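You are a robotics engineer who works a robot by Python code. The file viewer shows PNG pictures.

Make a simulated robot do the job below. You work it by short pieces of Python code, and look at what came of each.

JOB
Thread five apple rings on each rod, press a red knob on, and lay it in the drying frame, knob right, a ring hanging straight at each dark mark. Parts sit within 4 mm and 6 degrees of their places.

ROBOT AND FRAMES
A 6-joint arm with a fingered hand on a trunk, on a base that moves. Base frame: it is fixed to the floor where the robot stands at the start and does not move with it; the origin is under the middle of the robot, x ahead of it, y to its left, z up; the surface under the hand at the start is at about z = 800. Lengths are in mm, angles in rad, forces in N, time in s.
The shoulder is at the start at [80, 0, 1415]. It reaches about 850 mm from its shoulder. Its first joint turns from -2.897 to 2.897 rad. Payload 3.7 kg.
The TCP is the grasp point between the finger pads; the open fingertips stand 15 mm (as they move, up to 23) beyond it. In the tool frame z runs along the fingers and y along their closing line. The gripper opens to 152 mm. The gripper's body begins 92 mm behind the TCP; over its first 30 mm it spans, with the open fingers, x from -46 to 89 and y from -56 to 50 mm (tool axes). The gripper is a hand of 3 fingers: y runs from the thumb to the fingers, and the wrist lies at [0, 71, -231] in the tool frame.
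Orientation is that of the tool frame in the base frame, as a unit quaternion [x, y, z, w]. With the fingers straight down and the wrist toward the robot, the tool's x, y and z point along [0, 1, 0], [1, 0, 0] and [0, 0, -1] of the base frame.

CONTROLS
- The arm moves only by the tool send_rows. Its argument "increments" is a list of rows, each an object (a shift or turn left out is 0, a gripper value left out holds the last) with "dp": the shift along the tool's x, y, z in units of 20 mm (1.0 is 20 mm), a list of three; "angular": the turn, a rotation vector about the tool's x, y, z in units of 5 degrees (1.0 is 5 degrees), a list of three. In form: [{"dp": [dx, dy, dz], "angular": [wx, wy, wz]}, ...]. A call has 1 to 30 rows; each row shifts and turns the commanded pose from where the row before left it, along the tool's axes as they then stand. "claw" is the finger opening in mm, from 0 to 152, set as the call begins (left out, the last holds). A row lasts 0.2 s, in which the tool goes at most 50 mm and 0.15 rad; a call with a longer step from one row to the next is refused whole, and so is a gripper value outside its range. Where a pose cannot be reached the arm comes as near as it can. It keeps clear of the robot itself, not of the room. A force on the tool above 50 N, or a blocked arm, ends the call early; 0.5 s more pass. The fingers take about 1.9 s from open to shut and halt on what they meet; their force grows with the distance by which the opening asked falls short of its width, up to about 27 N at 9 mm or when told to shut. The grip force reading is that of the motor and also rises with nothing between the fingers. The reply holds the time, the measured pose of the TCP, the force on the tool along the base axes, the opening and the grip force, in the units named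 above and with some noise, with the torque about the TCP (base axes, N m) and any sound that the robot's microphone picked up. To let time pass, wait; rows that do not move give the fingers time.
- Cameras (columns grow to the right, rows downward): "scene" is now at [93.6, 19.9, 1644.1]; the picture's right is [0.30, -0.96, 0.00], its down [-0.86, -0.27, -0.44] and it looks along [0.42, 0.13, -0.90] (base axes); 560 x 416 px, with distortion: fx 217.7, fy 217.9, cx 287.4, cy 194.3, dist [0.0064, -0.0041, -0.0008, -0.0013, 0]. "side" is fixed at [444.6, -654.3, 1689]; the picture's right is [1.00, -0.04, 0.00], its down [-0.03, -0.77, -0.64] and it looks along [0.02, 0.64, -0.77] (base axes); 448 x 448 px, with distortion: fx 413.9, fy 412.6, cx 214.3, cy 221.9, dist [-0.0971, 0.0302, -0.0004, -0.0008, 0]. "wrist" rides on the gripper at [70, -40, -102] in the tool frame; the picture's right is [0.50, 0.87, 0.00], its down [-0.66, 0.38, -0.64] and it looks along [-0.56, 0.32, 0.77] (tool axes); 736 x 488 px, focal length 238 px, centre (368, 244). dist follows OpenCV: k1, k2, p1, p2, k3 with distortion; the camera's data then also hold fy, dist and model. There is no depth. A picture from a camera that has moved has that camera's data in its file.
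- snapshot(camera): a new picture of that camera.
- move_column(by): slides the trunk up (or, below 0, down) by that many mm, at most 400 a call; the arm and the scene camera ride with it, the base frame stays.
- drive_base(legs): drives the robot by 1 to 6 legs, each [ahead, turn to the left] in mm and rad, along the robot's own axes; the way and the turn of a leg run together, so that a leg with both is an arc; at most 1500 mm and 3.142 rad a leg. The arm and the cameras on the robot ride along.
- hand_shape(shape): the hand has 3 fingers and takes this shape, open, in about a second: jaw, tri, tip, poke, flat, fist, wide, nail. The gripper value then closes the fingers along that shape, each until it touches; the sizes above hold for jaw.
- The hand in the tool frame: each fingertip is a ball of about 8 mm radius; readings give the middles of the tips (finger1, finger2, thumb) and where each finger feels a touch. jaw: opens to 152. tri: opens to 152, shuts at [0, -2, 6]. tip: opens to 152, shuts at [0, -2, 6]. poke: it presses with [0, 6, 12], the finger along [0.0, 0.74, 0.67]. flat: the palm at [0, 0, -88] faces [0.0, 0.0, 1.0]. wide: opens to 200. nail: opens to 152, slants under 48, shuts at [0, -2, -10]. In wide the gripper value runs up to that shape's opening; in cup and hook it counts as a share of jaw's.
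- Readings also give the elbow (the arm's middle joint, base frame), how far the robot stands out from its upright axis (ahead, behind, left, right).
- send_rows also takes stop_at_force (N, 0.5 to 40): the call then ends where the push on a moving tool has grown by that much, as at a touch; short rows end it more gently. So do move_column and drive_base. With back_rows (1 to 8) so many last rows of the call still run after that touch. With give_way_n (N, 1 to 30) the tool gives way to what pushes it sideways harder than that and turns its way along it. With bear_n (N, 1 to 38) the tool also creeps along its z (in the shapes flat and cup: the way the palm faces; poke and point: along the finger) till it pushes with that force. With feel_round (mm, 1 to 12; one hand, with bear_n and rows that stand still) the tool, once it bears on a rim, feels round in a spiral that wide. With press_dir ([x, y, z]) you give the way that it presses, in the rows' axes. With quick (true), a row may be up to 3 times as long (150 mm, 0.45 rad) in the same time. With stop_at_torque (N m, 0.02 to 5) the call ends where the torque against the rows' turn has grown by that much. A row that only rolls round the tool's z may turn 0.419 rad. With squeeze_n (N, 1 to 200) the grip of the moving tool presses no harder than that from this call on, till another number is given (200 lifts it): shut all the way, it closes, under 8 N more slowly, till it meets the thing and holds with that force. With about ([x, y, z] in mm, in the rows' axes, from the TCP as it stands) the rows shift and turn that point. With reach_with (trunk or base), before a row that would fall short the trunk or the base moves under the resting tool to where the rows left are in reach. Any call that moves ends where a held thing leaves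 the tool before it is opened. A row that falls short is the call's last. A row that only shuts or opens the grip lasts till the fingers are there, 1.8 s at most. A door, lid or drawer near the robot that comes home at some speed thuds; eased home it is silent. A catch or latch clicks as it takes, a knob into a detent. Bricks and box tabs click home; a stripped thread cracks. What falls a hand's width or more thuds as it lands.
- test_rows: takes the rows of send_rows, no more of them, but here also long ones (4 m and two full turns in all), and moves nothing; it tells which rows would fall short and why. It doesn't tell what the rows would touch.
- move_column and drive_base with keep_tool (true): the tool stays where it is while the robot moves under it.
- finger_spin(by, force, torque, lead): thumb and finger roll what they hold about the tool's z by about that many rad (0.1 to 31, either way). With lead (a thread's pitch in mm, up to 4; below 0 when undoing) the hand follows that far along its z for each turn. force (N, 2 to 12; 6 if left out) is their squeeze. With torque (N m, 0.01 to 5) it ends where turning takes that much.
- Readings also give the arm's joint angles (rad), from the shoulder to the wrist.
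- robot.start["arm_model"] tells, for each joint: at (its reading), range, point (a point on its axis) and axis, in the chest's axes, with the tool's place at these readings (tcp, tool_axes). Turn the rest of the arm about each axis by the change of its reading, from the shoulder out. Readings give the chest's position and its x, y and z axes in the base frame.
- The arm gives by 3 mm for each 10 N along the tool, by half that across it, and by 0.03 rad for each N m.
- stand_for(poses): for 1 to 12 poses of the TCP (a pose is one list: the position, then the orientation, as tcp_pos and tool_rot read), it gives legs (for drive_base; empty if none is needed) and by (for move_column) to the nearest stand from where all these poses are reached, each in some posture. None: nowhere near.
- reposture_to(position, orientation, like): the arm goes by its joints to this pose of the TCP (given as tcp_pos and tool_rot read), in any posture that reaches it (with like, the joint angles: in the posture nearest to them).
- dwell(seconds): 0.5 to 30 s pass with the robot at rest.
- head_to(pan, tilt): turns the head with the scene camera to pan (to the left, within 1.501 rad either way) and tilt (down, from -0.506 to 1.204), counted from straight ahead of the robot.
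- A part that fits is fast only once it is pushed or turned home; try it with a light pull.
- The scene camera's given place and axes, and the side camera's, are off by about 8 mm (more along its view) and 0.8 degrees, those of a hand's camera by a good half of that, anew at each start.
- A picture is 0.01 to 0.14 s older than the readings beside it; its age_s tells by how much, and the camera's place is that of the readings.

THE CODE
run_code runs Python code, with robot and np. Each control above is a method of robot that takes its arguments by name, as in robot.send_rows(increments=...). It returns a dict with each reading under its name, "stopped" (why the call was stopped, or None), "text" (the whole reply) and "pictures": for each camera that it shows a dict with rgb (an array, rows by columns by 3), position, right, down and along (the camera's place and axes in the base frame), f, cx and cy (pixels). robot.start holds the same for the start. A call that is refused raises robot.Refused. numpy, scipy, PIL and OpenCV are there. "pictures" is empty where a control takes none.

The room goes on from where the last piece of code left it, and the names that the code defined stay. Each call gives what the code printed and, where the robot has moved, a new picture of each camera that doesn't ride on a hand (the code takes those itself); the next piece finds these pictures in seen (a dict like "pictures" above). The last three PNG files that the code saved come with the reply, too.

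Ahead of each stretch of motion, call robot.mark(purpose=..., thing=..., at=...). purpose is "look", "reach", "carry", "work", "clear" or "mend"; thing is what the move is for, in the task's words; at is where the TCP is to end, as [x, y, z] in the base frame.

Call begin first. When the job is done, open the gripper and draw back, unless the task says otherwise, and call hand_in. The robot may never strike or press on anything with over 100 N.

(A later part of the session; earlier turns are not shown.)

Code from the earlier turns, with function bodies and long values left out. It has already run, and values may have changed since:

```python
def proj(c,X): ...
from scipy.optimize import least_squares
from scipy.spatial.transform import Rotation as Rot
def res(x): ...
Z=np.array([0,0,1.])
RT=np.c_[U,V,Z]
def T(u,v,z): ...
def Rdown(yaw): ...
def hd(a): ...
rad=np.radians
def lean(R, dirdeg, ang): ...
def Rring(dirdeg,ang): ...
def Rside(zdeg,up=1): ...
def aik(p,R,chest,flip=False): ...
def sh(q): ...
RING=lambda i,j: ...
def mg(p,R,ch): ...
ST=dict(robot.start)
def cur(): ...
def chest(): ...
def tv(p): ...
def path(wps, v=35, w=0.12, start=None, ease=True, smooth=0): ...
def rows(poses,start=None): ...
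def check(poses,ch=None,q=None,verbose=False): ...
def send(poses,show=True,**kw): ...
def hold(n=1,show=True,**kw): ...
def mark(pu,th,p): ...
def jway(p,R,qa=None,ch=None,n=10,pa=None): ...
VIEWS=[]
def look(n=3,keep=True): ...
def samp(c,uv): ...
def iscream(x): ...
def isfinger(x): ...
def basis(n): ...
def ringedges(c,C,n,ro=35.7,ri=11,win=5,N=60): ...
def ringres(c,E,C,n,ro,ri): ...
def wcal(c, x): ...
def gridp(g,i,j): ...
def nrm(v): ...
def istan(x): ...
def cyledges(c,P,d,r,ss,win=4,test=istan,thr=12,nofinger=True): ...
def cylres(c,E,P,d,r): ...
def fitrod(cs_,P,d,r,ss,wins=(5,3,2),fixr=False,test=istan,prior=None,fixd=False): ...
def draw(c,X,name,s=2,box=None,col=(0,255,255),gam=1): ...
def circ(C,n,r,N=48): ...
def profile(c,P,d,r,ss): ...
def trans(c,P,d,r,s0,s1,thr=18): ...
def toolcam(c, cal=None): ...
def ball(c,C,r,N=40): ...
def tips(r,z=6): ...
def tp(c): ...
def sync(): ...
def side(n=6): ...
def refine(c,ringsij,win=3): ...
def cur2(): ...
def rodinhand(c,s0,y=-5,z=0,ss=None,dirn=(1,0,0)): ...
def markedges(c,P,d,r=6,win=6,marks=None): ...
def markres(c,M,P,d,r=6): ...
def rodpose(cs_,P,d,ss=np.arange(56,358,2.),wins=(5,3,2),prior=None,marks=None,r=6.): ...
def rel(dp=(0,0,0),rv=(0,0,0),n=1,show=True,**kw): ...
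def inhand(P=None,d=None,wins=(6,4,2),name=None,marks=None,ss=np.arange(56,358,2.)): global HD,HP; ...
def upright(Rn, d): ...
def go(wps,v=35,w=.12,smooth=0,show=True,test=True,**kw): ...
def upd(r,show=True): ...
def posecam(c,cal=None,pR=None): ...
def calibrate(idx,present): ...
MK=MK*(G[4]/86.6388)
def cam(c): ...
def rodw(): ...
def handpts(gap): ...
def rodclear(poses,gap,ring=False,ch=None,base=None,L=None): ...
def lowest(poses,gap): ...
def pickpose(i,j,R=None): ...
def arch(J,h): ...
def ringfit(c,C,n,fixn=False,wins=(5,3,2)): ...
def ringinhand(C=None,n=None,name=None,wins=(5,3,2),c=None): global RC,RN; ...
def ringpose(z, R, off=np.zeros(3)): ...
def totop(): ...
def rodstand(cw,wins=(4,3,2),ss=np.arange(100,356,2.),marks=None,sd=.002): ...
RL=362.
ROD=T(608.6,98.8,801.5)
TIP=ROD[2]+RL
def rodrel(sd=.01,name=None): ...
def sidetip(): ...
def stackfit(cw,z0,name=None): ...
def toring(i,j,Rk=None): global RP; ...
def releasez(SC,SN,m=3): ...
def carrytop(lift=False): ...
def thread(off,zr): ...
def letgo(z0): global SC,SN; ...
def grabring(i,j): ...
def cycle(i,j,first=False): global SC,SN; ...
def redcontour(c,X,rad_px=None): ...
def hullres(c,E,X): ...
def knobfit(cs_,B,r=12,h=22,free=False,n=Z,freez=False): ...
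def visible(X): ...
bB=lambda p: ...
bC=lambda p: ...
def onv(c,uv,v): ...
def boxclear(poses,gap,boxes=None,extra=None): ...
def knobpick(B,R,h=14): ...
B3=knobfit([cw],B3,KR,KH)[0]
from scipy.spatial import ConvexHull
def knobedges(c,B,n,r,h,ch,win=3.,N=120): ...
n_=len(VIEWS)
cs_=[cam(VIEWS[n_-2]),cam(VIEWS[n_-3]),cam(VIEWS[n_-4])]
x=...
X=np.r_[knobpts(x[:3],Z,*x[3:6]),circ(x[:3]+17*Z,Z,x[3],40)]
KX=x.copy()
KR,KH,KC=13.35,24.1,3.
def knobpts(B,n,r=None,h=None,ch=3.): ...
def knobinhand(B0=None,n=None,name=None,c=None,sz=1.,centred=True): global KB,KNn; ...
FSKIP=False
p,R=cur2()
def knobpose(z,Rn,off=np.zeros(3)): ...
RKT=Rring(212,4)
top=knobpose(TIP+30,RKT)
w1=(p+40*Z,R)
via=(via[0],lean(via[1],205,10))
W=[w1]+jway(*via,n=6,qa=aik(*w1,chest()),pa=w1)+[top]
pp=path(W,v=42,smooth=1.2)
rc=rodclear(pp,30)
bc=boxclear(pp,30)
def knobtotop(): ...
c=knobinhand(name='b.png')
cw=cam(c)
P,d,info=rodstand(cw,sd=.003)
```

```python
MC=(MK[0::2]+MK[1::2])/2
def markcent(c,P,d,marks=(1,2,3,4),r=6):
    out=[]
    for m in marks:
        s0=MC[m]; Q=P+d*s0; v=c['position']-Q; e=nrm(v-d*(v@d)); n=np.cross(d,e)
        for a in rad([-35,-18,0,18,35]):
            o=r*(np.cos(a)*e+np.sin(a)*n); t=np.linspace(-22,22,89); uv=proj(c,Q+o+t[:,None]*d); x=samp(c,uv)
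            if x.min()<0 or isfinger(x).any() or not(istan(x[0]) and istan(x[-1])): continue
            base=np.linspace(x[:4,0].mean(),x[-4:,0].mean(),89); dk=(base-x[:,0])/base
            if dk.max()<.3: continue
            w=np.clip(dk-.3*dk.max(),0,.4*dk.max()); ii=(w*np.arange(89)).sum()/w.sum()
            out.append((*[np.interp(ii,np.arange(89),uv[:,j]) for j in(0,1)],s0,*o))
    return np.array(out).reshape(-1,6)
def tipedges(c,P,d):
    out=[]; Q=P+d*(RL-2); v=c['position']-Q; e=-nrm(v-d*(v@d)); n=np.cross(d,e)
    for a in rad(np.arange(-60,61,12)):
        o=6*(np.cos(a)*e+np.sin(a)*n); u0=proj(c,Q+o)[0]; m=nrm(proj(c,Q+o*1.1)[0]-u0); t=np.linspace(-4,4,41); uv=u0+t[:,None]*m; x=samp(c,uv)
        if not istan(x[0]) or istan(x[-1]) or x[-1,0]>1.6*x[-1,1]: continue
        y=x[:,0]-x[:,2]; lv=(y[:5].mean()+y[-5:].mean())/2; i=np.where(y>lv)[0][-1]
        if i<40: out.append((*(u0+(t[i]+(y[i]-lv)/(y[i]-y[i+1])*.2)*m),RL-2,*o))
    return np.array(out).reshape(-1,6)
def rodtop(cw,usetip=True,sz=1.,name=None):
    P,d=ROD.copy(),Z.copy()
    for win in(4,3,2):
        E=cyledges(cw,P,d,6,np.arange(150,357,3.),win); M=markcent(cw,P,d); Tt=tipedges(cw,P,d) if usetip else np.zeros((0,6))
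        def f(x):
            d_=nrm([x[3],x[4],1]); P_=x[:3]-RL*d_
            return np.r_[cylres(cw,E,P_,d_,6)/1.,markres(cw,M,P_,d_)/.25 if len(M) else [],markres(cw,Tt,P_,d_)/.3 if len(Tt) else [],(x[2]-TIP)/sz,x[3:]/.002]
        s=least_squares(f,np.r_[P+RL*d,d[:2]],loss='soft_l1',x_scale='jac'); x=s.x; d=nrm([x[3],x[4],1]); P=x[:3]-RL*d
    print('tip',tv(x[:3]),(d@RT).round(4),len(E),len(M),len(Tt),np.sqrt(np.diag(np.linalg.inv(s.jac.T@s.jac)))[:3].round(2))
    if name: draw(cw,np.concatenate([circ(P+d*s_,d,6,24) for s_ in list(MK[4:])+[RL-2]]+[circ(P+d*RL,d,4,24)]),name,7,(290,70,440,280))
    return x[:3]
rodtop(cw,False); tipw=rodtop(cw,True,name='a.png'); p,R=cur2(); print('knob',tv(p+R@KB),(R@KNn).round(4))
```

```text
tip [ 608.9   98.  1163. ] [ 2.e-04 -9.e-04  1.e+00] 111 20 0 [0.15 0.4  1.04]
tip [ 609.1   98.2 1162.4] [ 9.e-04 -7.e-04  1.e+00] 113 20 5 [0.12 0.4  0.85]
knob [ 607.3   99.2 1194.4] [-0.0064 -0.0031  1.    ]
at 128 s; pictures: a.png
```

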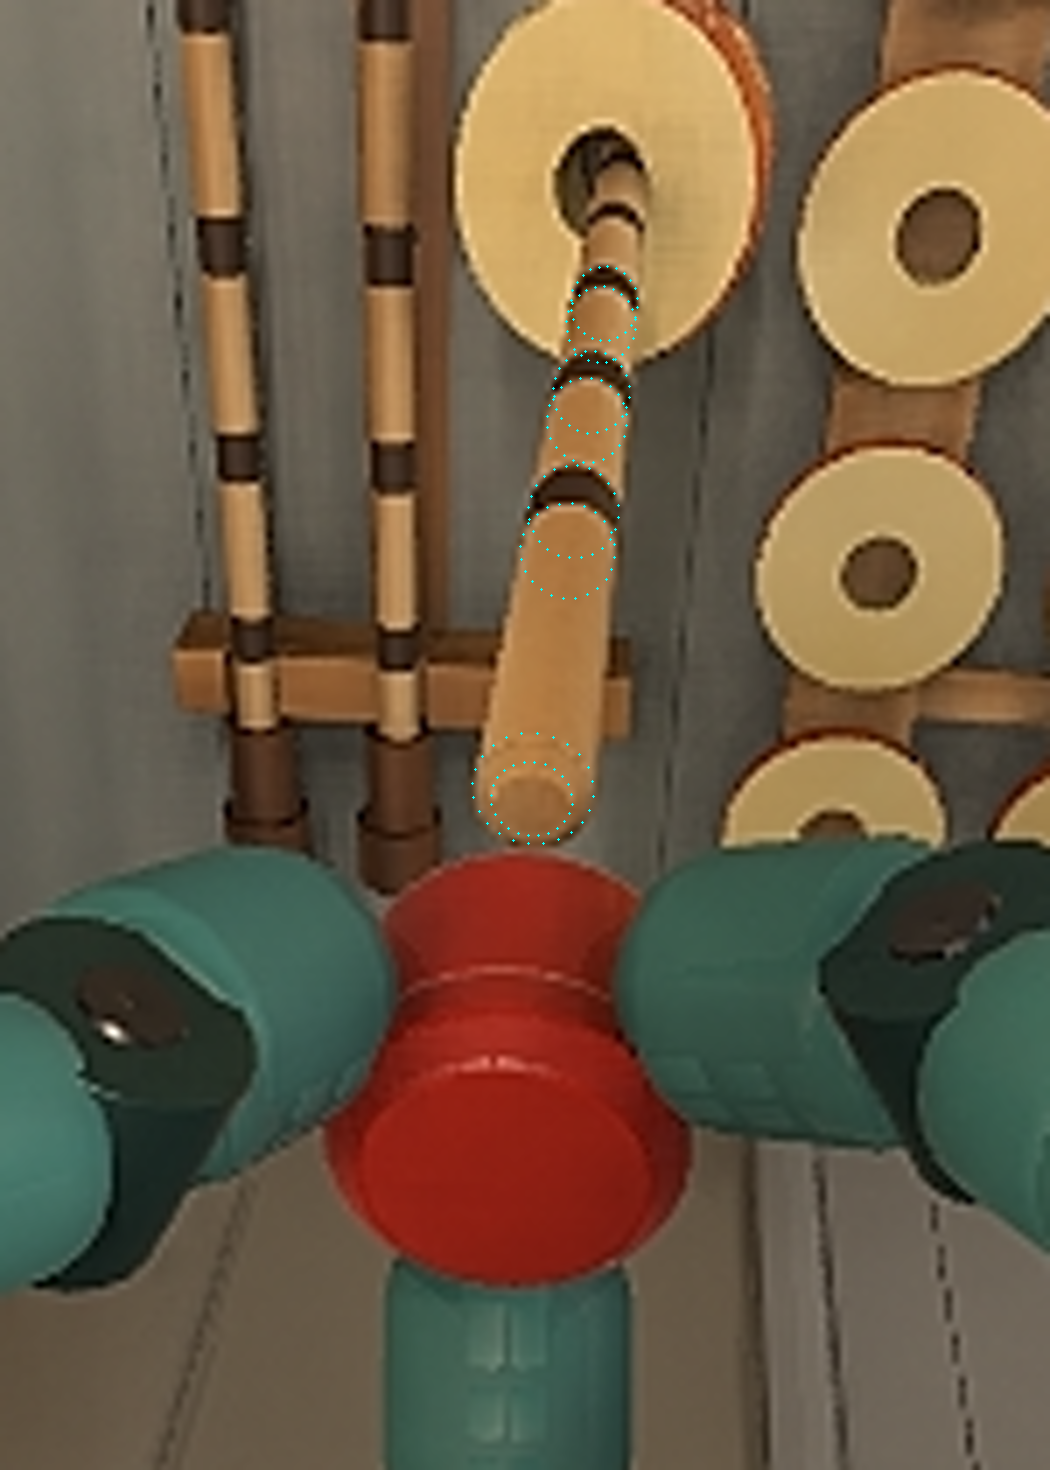

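```python
off=(tipw-ROD)*[1,1,0]; tg=knobpose(tipw[2]+6,RKT,off)
go([(tg[0]+8*Z,tg[1]),tg],v=9)
c=knobinhand(); cw=cam(c); tipw=rodtop(cw,False,name='a.png'); p,R=cur2(); e=tipw-(p+R@KB); print('tip-knob',tv(e),(R@KNn).round(4))
s=side(); draw(s,None,'b.png',16,(220,30,270,90),gam=.8)
```

```text
t 129.5 stop: None tcp [ 608.9   98.9 1189.9] F [0.4, 0.6, -0.3] gap 23.4 gf 14.2 q [-0.6   0.96  1.56 -0.48 -1.89 -2.63] cz 1393.9
   > touch: [[12.2, 7.0, 5.2], [-12.9, 7.5, 4.9], [-0.1, -12.8, 4.8]]
knob in hand: bottom [ 1.6  0.5 20.8] axis [-0.06  -0.032 -0.998] 76 0.23
tip [ 608.3   98.5 1162.5] [-0.0014 -0.0021  1.    ] 105 20 0 [0.19 0.6  1.37]
tip-knob [ 0.6 -0.4 -7.6] [3.6e-03 9.0e-04 1.0e+00]
at 130 s; pictures: scene, side, a.png, b.png
```

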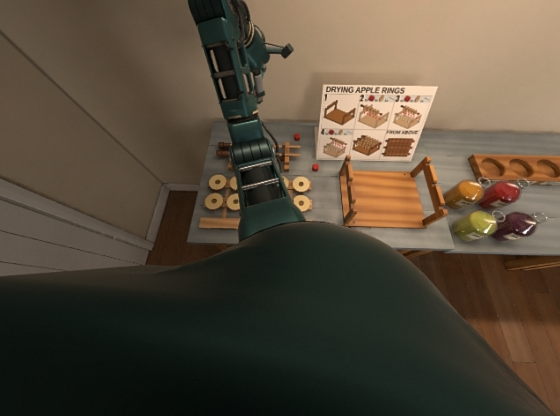

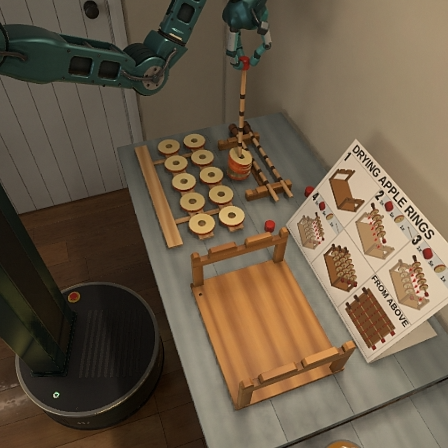

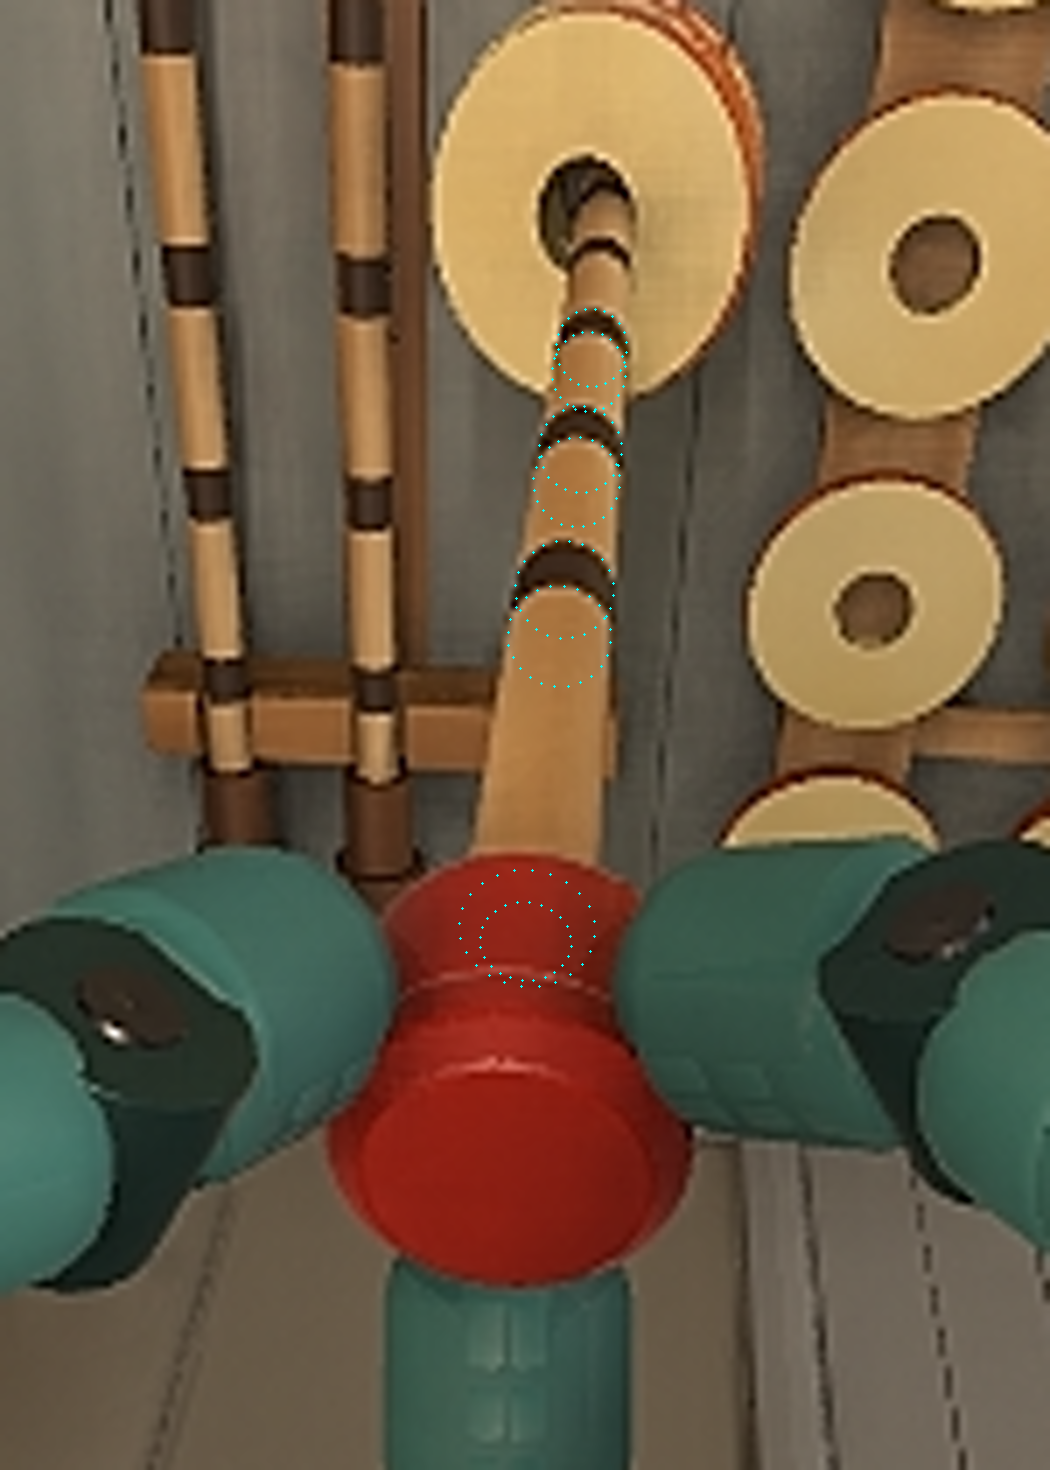

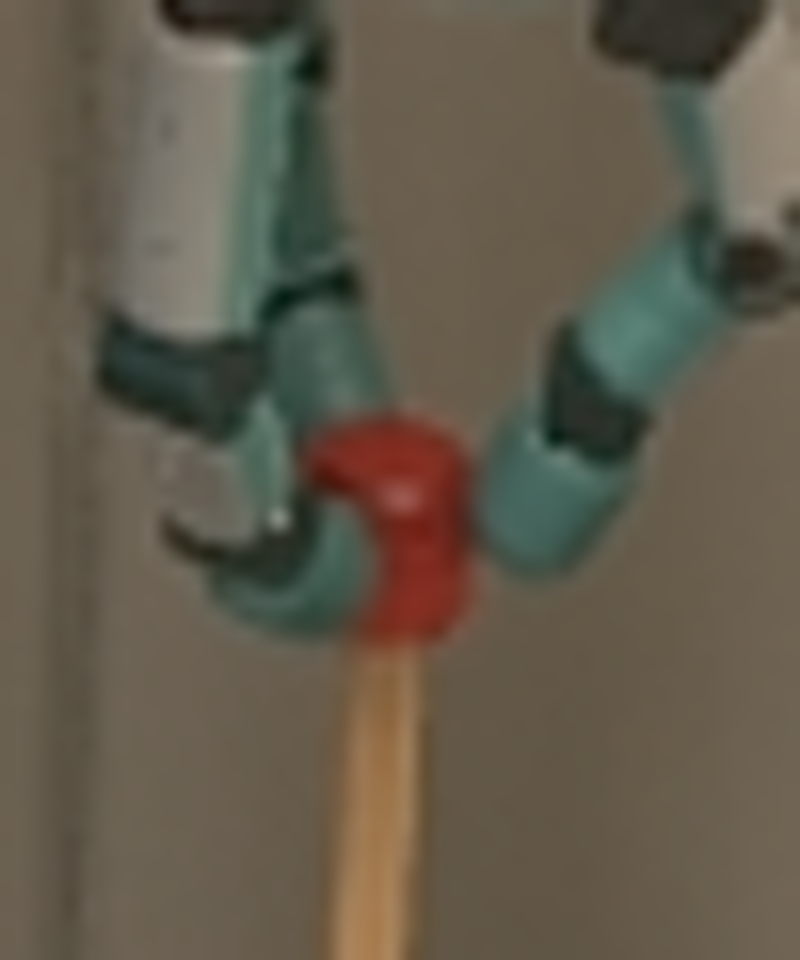

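```python
mark('work','red knob',cur()[0]-23*Z)
rw=[{'dp':(R.T@(e*[1,1,0]/2-1.5*Z)/20).tolist()}]*2+[{'dp':(R.T@(-1.5*Z)/20).tolist()}]*14
r=upd(robot.send_rows(increments=rw,stop_at_force=4))
def kstate(name='a.png'):
    global tipw
    c=knobinhand(sz=2); cw=cam(c); tipw=rodtop(cw,False,name=name); p,R=cur2(); kb=p+R@KB; print('knob bottom',tv(kb),'depth',round(TIP-kb[2],1),'tip-knob',tv(tipw-kb),ST['fingertips'])
kstate()
```

```text
t 133.4 stop: stopped in row 16: the force on the tool changed by as much as was asked; the commanded pose now lies on the row's line, as far along as the tool got tcp [ 609.7   98.4 1169.8] F [0.3, -0.1, 1.3] gap 23.7 gf 14.5 q [-0.59  0.91  1.57 -0.48 -1.85 -2.62] cz 1395.1
   > touch: [[12.1, 7.2, 4.9], [-13.2, 7.0, 5.0], [0.0, -13.1, 5.6]]
   > heard: snap
   > stopped in row 16: the force on the tool changed by as much as was asked; the commanded pose now lies on the row's line, as far along as the tool got
knob in hand: bottom [ 1.3  0.6 20.5] axis [-0.06  -0.032 -0.998] 79 0.2
tip [ 609.4   98.4 1161.4] [ 0.0017 -0.0026  1.    ] 90 20 0 [0.26 0.84 1.7 ]
knob bottom [ 609.4   97.5 1149.3] depth 14.2 tip-knob [ 0.   0.9 12.1] [[16.6, 9.2, 5.2], [-16.6, 10.2, 5.0], [-0.1, -18.1, 6.1]]
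at 133 s; pictures: scene, side, a.png
```

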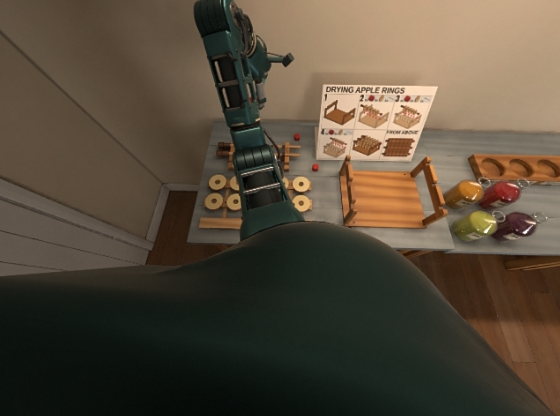

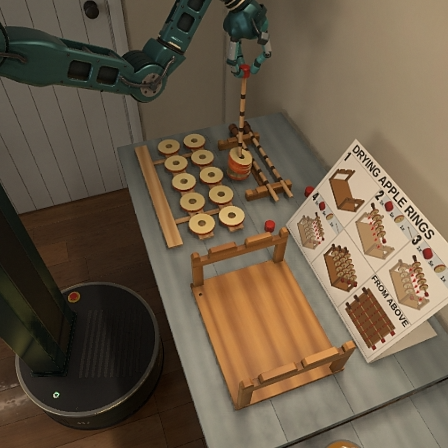

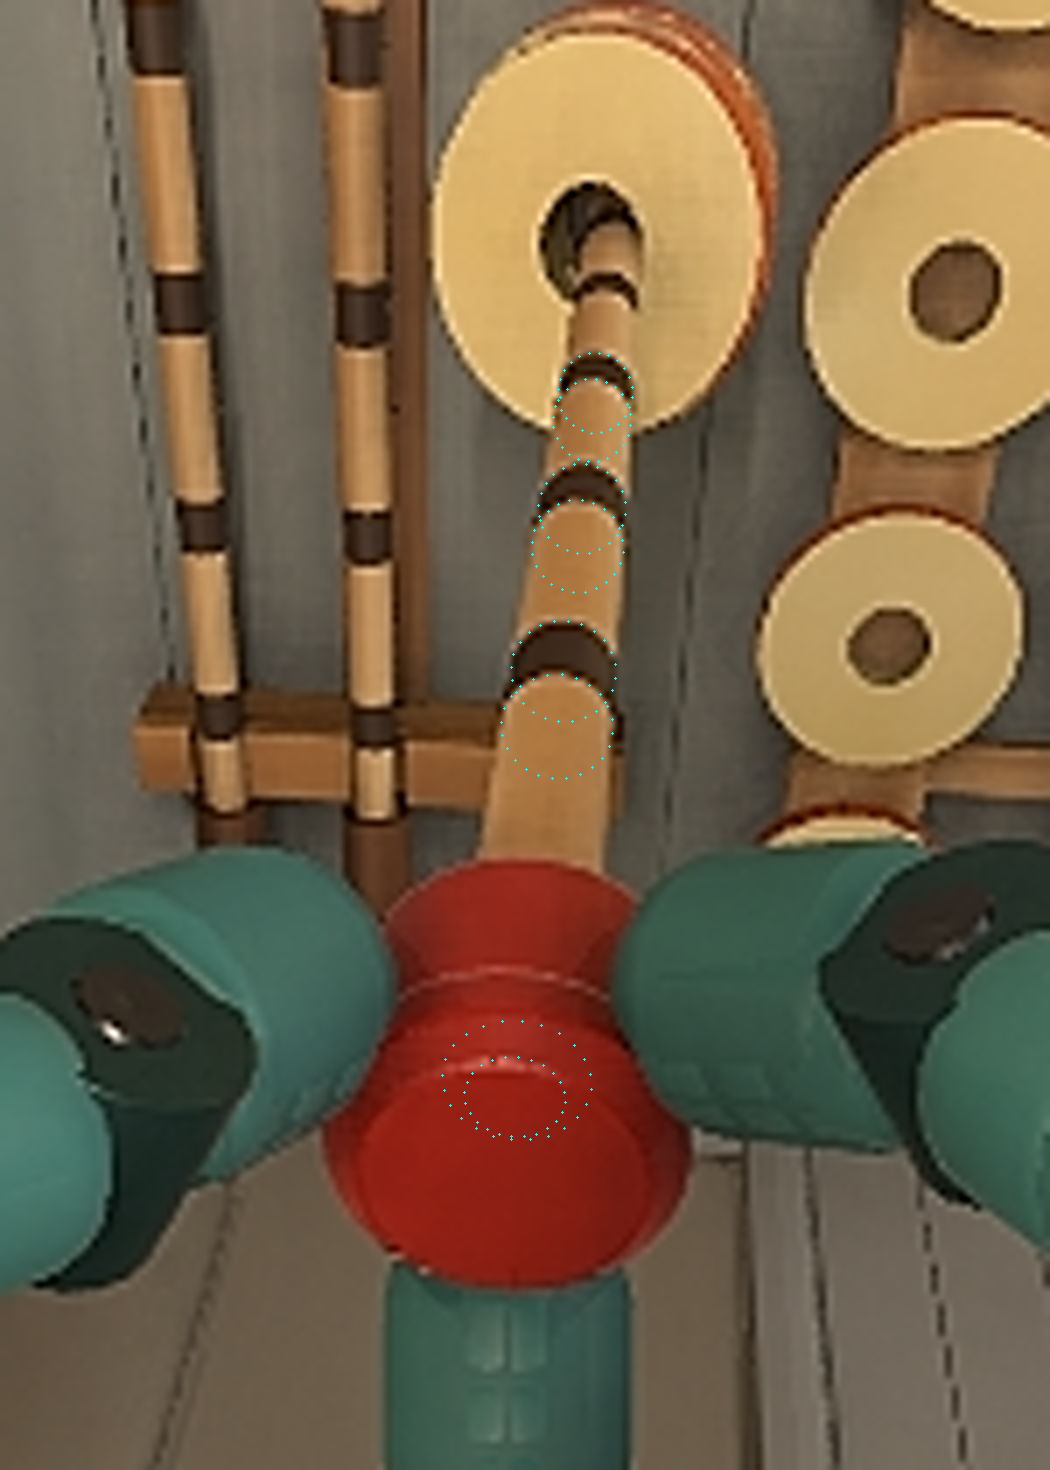

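```python
p,R=cur2(); r=rel(R.T@(-7*Z),n=7,stop_at_force=9); kstate()
```

```text
t 135.7 stop: stopped in row 7: the force on the tool changed by as much as was asked; the commanded pose now lies on the row's line, as far along as the tool got tcp [ 609.5   96.  1168.8] F [-0.1, -0.2, 2.5] gap 24.5 gf 14.0 q [-0.59  0.91  1.57 -0.48 -1.85 -2.62] cz 1395.1
   > touch: [[12.2, 6.8, 3.7], [-12.4, 6.2, 5.4], [0.2, -12.5, 5.1]]
   > stopped in row 7: the force on the tool changed by as much as was asked; the commanded pose now lies on the row's line, as far along as the tool got
knob in hand: bottom [ 1.2  0.7 19.2] axis [-0.06  -0.032 -0.998] 83 0.21
tip [ 608.9   97.1 1162.6] [ 0.0052 -0.0022  1.    ] 95 20 0 [0.23 0.52 1.07]
knob bottom [ 609.    96.2 1150.5] depth 13.0 tip-knob [-0.1  1.  12.2] [[16.6, 9.2, 5.2], [-16.6, 10.2, 5.0], [-0.2, -18.2, 5.3]]
at 136 s; pictures: scene, side, a.png
```

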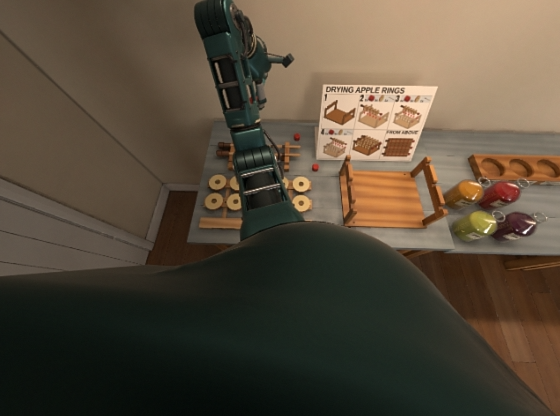

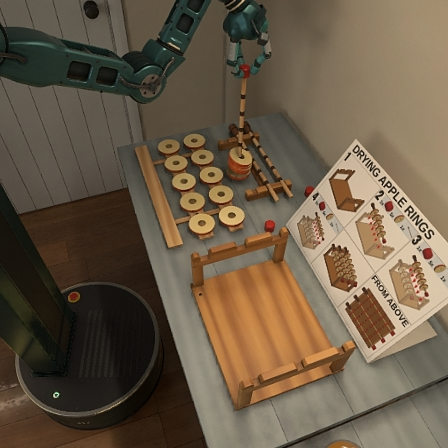

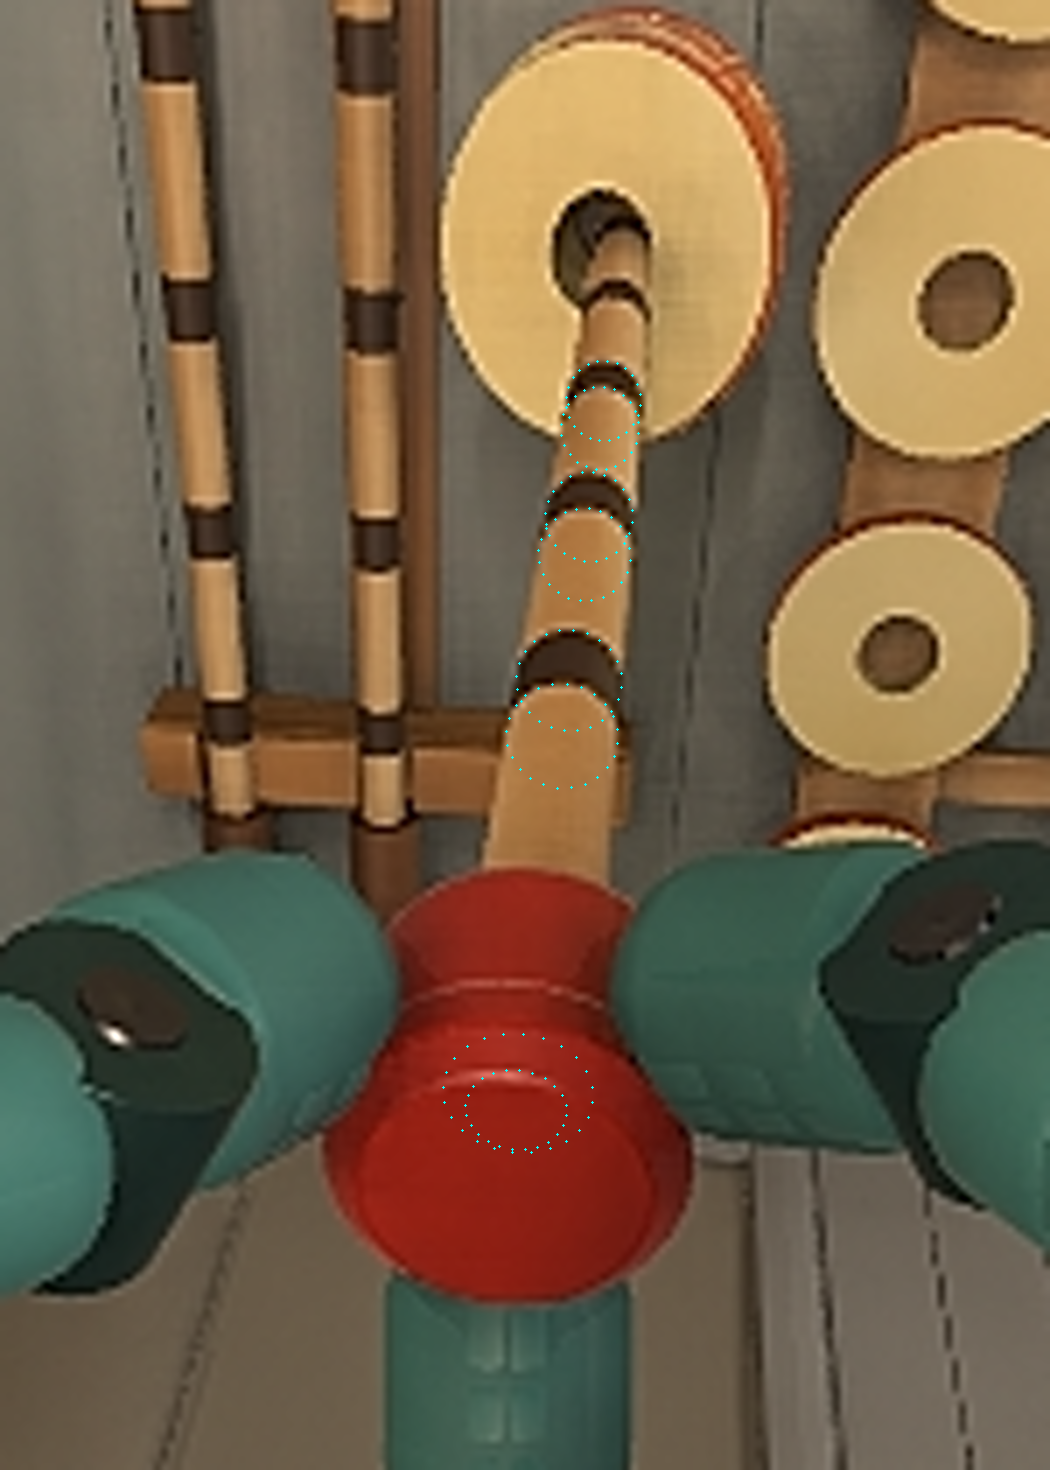

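```python
def Rrod(az,el,th):
    x=np.cos(rad(el))*hd(rad(az))+np.sin(rad(el))*Z; s=hd(rad(az+90)); up=np.cross(x,s)
    z=-np.cos(rad(th))*up+np.sin(rad(th))*s; return np.c_[x,np.cross(z,x),z]
print(np.round(Rrod(-70,90,90)-Rside(20),3).max(),np.round(Rrod(-90,0,0)-Rdown(np.pi),3).max())
ch=chest()
for pos in[(540,20,1020),(480,-100,1090),(450,-250,1110),(420,-330,1110)]:
  for az in(-90,-70):
    print(pos,az)
    for el in(45,0,-35):
        print('   ',el,[ (th,)+tuple(aik(T(*pos),Rrod(az,el,th),ch)[[4,5,6]].round(2).tolist()) if aik(T(*pos),Rrod(az,el,th),ch) is not None else None for th in(90,65,45,20)])
```

```text
0.0 0.0
(540, 20, 1020) -90
    45 [(90, 2.46, -0.86, -0.15), (65, -2.3, -0.13, -1.66), (45, -0.99, -0.63, -3.01), (20, -0.91, -1.2, 3.14)]
    0 [(90, -2.97, -0.98, -0.21), (65, -2.2, -0.23, -0.98), (45, -0.32, -0.56, -2.85), (20, -0.12, -1.24, -3.03)]
    -35 [(90, -2.39, -1.08, -0.17), (65, -1.98, -0.28, -0.57), (45, 0.31, -0.46, -2.82), (20, 0.54, -1.12, -2.95)]
(540, 20, 1020) -70
    45 [(90, 2.12, -1.33, 0.3), (65, 1.76, -0.61, 0.67), (45, 0.26, -0.39, 2.1), (20, -0.51, -0.98, 2.75)]
    0 [(90, 2.72, -1.07, 0.55), (65, 1.87, -0.51, 1.38), (45, 0.77, -0.69, 2.46), (20, 0.33, -1.28, 2.85)]
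    -35 [(90, -3.01, -0.78, 0.59), (65, 1.84, -0.43, 2.0), (45, 1.1, -0.81, 2.76), (20, 0.88, -1.31, 2.99)]
(480, -100, 1090) -90
    45 [(90, 2.05, -1.18, 0.53), (65, 1.36, -0.5, 1.11), (45, -0.13, -0.65, 2.46), (20, -0.59, -1.31, 2.7)]
    0 [(90, 2.7, -0.81, 0.59), (65, 1.38, -0.43, 1.9), (45, 0.5, -0.9, 2.78), (20, 0.25, -1.6, 3.0)]
    -35 [(90, -2.76, -0.58, 0.29), (65, 1.25, -0.39, 2.63), (45, 0.88, -0.96, 3.09), (20, 0.83, -1.53, -3.03)]
(480, -100, 1090) -70
    45 [(90, 2.05, -1.62, 0.77), (65, 1.62, -1.17, 1.08), (45, 0.93, -0.91, 1.62), (20, -0.04, -1.21, 2.32)]
    0 [(90, 2.34, -1.17, 1.22), (65, 1.64, -1.02, 1.89), (45, 1.09, -1.21, 2.42), (20, 0.67, -1.68, 2.76)]
    -35 [(90, 2.46, -0.69, 1.58), (65, 1.55, -0.92, 2.52), (45, 1.26, -1.27, 2.86), (20, 1.09, -1.68, 3.03)]
(450, -250, 1110) -90
    45 [(90, 2.05, -1.55, 0.81), (65, 1.57, -1.13, 1.18), (45, 0.86, -0.97, 1.72), (20, -0.01, -1.29, 2.29)]
    0 [(90, 2.32, -1.09, 1.25), (65, 1.57, -0.98, 1.98), (45, 1.04, -1.22, 2.49), (20, 0.66, -1.7, 2.78)]
    -35 [(90, 2.41, -0.61, 1.63), (65, 1.48, -0.89, 2.61), (45, 1.22, -1.27, 2.92), (20, 1.08, -1.67, 3.05)]
(450, -250, 1110) -70
    45 [(90, 2.1, -1.91, 0.92), (65, 1.77, -1.56, 1.2), (45, 1.34, -1.38, 1.48), (20, 0.59, -1.4, 1.92)]
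    0 [(90, 2.27, -1.44, 1.53), (65, 1.77, -1.37, 1.97), (45, 1.39, -1.5, 2.31), (20, 0.99, -1.81, 2.56)]
    -35 [(90, 2.15, -1.0, 2.09), (65, 1.68, -1.26, 2.55), (45, 1.46, -1.52, 2.74), (20, 1.24, -1.84, 2.81)]
(420, -330, 1110) -90
    45 [(90, 2.07, -1.73, 0.84), (65, 1.67, -1.34, 1.17), (45, 1.13, -1.17, 1.57), (20, 0.31, -1.3, 2.08)]
    0 [(90, 2.29, -1.26, 1.38), (65, 1.67, -1.16, 1.96), (45, 1.23, -1.34, 2.37), (20, 0.82, -1.71, 2.64)]
    -35 [(90, 2.24, -0.79, 1.9), (65, 1.59, -1.06, 2.56), (45, 1.35, -1.37, 2.79), (20, 1.16, -1.72, 2.88)]
(420, -330, 1110) -70
    45 [(90, 2.08, -2.1, 0.86), (65, 1.83, -1.73, 1.16), (45, 1.47, -1.54, 1.41), (20, 0.84, -1.49, 1.76)]
    0 [(90, 2.27, -1.62, 1.56), (65, 1.83, -1.53, 1.92), (45, 1.49, -1.61, 2.19), (20, 1.09, -1.85, 2.41)]
    -35 [(90, 2.14, -1.18, 2.15), (65, 1.75, -1.41, 2.47), (45, 1.52, -1.63, 2.59), (20, 1.25, -1.9, 2.61)]
at 136 s; pictures: none, as the robot has not moved
```

```python
SG=133.; RG=Rside(20)
def sidegrasp(base,back=0): return base+SG*Z-RG@np.array([0,-4.7,5.2+back]),RG
def toside(go_=False):
    p,R=cur2(); w1=(p+26*Z,R); w2=(p+26*Z+70*hd(rad(200)),lean(R,200,22)); pre=sidegrasp(ROD,45)
    pre2=(pre[0]-25*RG[:,2]+25*Z,RG)
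    W=[w1,w2]+jway(*pre2,qa=aik(*w2,chest()),pa=w2,n=16)+[pre]
    pp=path(W,v=42,w=.14,smooth=.8); check(pp); rc=rodclear(pp,40,L=372); print(rc,lowest(pp,40),boxclear(pp,40)); print([tv(a).tolist() for a,B in pp[::3]])
    return W
W=toside()
```

```text
rows 33 margin 0.1 jump 0.25 end [-0.14  0.09  1.13  1.71 -1.22 -0.38]
[10, 14, 27, 33, 21, 14, 10, 8, 13, 21, 30, 38, 44, 47, 51, 55, 55, 51, 46, 40, 35, 31, 30, 31, 29, 26, 24, 26, 32, 40, 49, 45, 32] [1168, 1174, 1171, 1161, 1142, 1122, 1105, 1092, 1082, 1075, 1060, 1044, 1031, 1020, 1012, 1006, 1002, 1000, 999, 999, 997, 993, 986, 978, 970, 961, 953, 945, 935, 923, 911, 891, 876] [378, 377, 369, 363, 346, 326, 311, 300, 294, 291, 291, 293, 298, 294, 278, 262, 246, 231, 216, 202, 188, 175, 163, 151, 140, 130, 121, 113, 106, 100, 95, 95, 99]
[[607.4, 95.4, 1186.5], [549.2, 79.8, 1189.1], [549.1, 131.4, 1133.8], [538.4, 170.4, 1100.5], [528.4, 192.5, 1085.6], [525.3, 198.5, 1079.6], [529.3, 190.1, 1074.0], [537.3, 169.8, 1062.3], [544.9, 141.2, 1041.3], [547.4, 108.4, 1009.6], [542.1, 76.0, 968.7]]
at 136 s; pictures: none, as the robot has not moved
```

```python
p,R=cur2(); w1=(p+26*Z,R); pre=sidegrasp(ROD,45); pre2=(pre[0]-25*RG[:,2]+25*Z,RG)
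w2=(p+24*Z+70*hd(rad(200)),lean(R,200,22))
for name,mid in dict(slerp=[],a=[(T(535,80,1090),Rring(215,55))],b=[(T(535,80,1090),lean(Rdown(rad(215)),200,50))],c=[(T(535,80,1120),Rring(215,48)),(T(535,75,1030),Rot.from_rotvec(-RG[:,2]*0).as_matrix()@Rrod(-70,50,75))]).items():
    W=[w1,w2]+mid+[pre2,pre]; pp=path(W,v=42,w=.14,smooth=1); print(name); check(pp); print(min(rodclear(pp[3:],40,L=372)))
J=jway(*pre2,qa=aik(*w2,chest()),pa=w2,n=16)
for f in(0,.3,.5):
    J2=[(w2[0]+(pre2[0]-w2[0])*(k+1)/16+f*(a-(w2[0]+(pre2[0]-w2[0])*(k+1)/16))*1+25*np.sin(np.pi*(k+1)/16)*hd(rad(200)),B) for k,(a,B) in enumerate(J)]
    pp=path([w1,w2]+J2+[pre],v=42,w=.14,smooth=1); print(f); check(pp); print(rodclear(pp,40,L=372))
print(np.degrees(Rot.from_matrix(RG@R.T).magnitude()))
```

```text
slerp
rows 24 margin -3.66 jump 0.72 end [-0.14  0.09  1.13  1.71 -1.22 -6.66]
32
a
rows 28 margin -3.66 jump 0.86 end [-0.14  0.09  1.13  1.71 -1.22 -6.66]
32
b
rows 24 margin -3.66 jump 0.32 end [-0.14  0.09  1.13  1.71 -1.22 -6.66]
32
c
rows 27 margin -3.66 jump 0.92 end [-0.14  0.09  1.13  1.71 -1.22 -6.66]
32
0
rows 33 margin 0.1 jump 0.24 end [-0.14  0.09  1.13  1.71 -1.22 -0.38]
[10, 14, 26, 38, 45, 48, 52, 55, 58, 61, 63, 65, 65, 64, 64, 63, 62, 62, 61, 61, 60, 60, 60, 60, 59, 59, 59, 58, 58, 57, 55, 45, 32]
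0.3
rows 33 margin 0.1 jump 0.24 end [-0.14  0.09  1.13  1.71 -1.22 -0.38]
[10, 14, 26, 36, 39, 39, 40, 43, 46, 50, 53, 57, 60, 61, 61, 59, 57, 56, 53, 51, 49, 48, 47, 46, 46, 47, 48, 49, 51, 53, 53, 45, 32]
0.5
rows 33 margin 0.1 jump 0.24 end [-0.14  0.09  1.13  1.71 -1.22 -0.38]
[10, 14, 25, 35, 35, 34, 35, 38, 41, 45, 49, 53, 58, 60, 58, 57, 55, 55, 54, 51, 50, 46, 43, 42, 41, 41, 42, 44, 47, 50, 52, 45, 32]
149.96774732430725
at 136 s; pictures: none, as the robot has not moved
```

```python
def straight(J,a,b,bow=np.zeros(3)):
    n=len(J); return [(a+(b-a)*(k+1)/n+np.sin(np.pi*(k+1)/n)*bow,B) for k,(_,B) in enumerate(J)]
def toside():
    p,R=cur2(); mark('clear','red knob',p+26*Z)
    hold(1,claw=44,squeeze_n=200); go([(p+26*Z,R)],v=16); print(sidetip())
    p,R=cur2(); pre=sidegrasp(ROD,40); pre2=(pre[0]-25*RG[:,2]+25*Z,RG); w2=(p+70*hd(rad(200)),lean(R,200,22))
    J=straight(jway(*pre2,qa=aik(*w2,chest()),pa=w2,n=16),w2[0],pre2[0],25*hd(rad(200)))
    W=[w2]+J+[pre]; pp=path(W,v=45,w=.147,smooth=1); check(pp); rc=rodclear(pp,40,L=372); print(rc); assert min(rc[2:])>20
    mark('reach','rod with rings',sidegrasp(ROD)[0]); go(W,v=45,w=.147,smooth=1,claw=36)
toside()
p,R=cur2(); c=inhand(R.T@(ROD-p),R.T@Z,name='a.png',ss=np.arange(100,340,2.)); print(R.T@(ROD+SG*Z-p),R.T@Z)
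s=side(); draw(s,None,'b.png',9,(170,50,300,200),gam=.7)
```

```text
t 136.9 stop: None tcp [ 609.3   96.1 1167.8] F [0.0, -0.9, -0.1] gap 45.2 gf 0.1 q [-0.59  0.91  1.57 -0.48 -1.85 -2.62] cz 1395.2
   > mean force: [0.23, -0.08, 1.3]
t 138.0 stop: None tcp [ 608.6   96.4 1195.7] F [-0.7, 0.5, 0.3] gap 45.4 gf 0.1 q [-0.59  0.97  1.57 -0.48 -1.9  -2.64] cz 1395.2
[244.7  63.6]
rows 31 margin 0.09 jump 0.27 end [-0.14  0.1   1.11  1.71 -1.22 -0.38]
[14, 21, 36, 44, 47, 50, 54, 56, 59, 61, 63, 63, 62, 61, 60, 59, 58, 58, 57, 57, 56, 56, 56, 55, 55, 54, 53, 52, 50, 41, 27]
t 144.6 stop: None tcp [555.6  75.2 948.4] F [0.7, 0.1, 0.7] gap 35.7 gf 0.0 q [-0.12  0.04  1.24  1.68 -1.23 -0.31] cz 1395.2
t 145.4 stop: None tcp [568.5  79.2 934.4] F [-0.4, 0.5, 0.4] gap 35.7 gf 0.0 q [-0.15  0.1   1.1   1.71 -1.21 -0.4 ] cz 1395.2
rod in hand: s 133.0 [ 0.  -4.8 44.6] [1.     0.0063 0.0058] ([100], [23], 0.08)
[ 0.44761629 -4.97275734 44.23687275] [0.99997493 0.00507953 0.00493366]
at 145 s; pictures: scene, side, a.png, b.png
```

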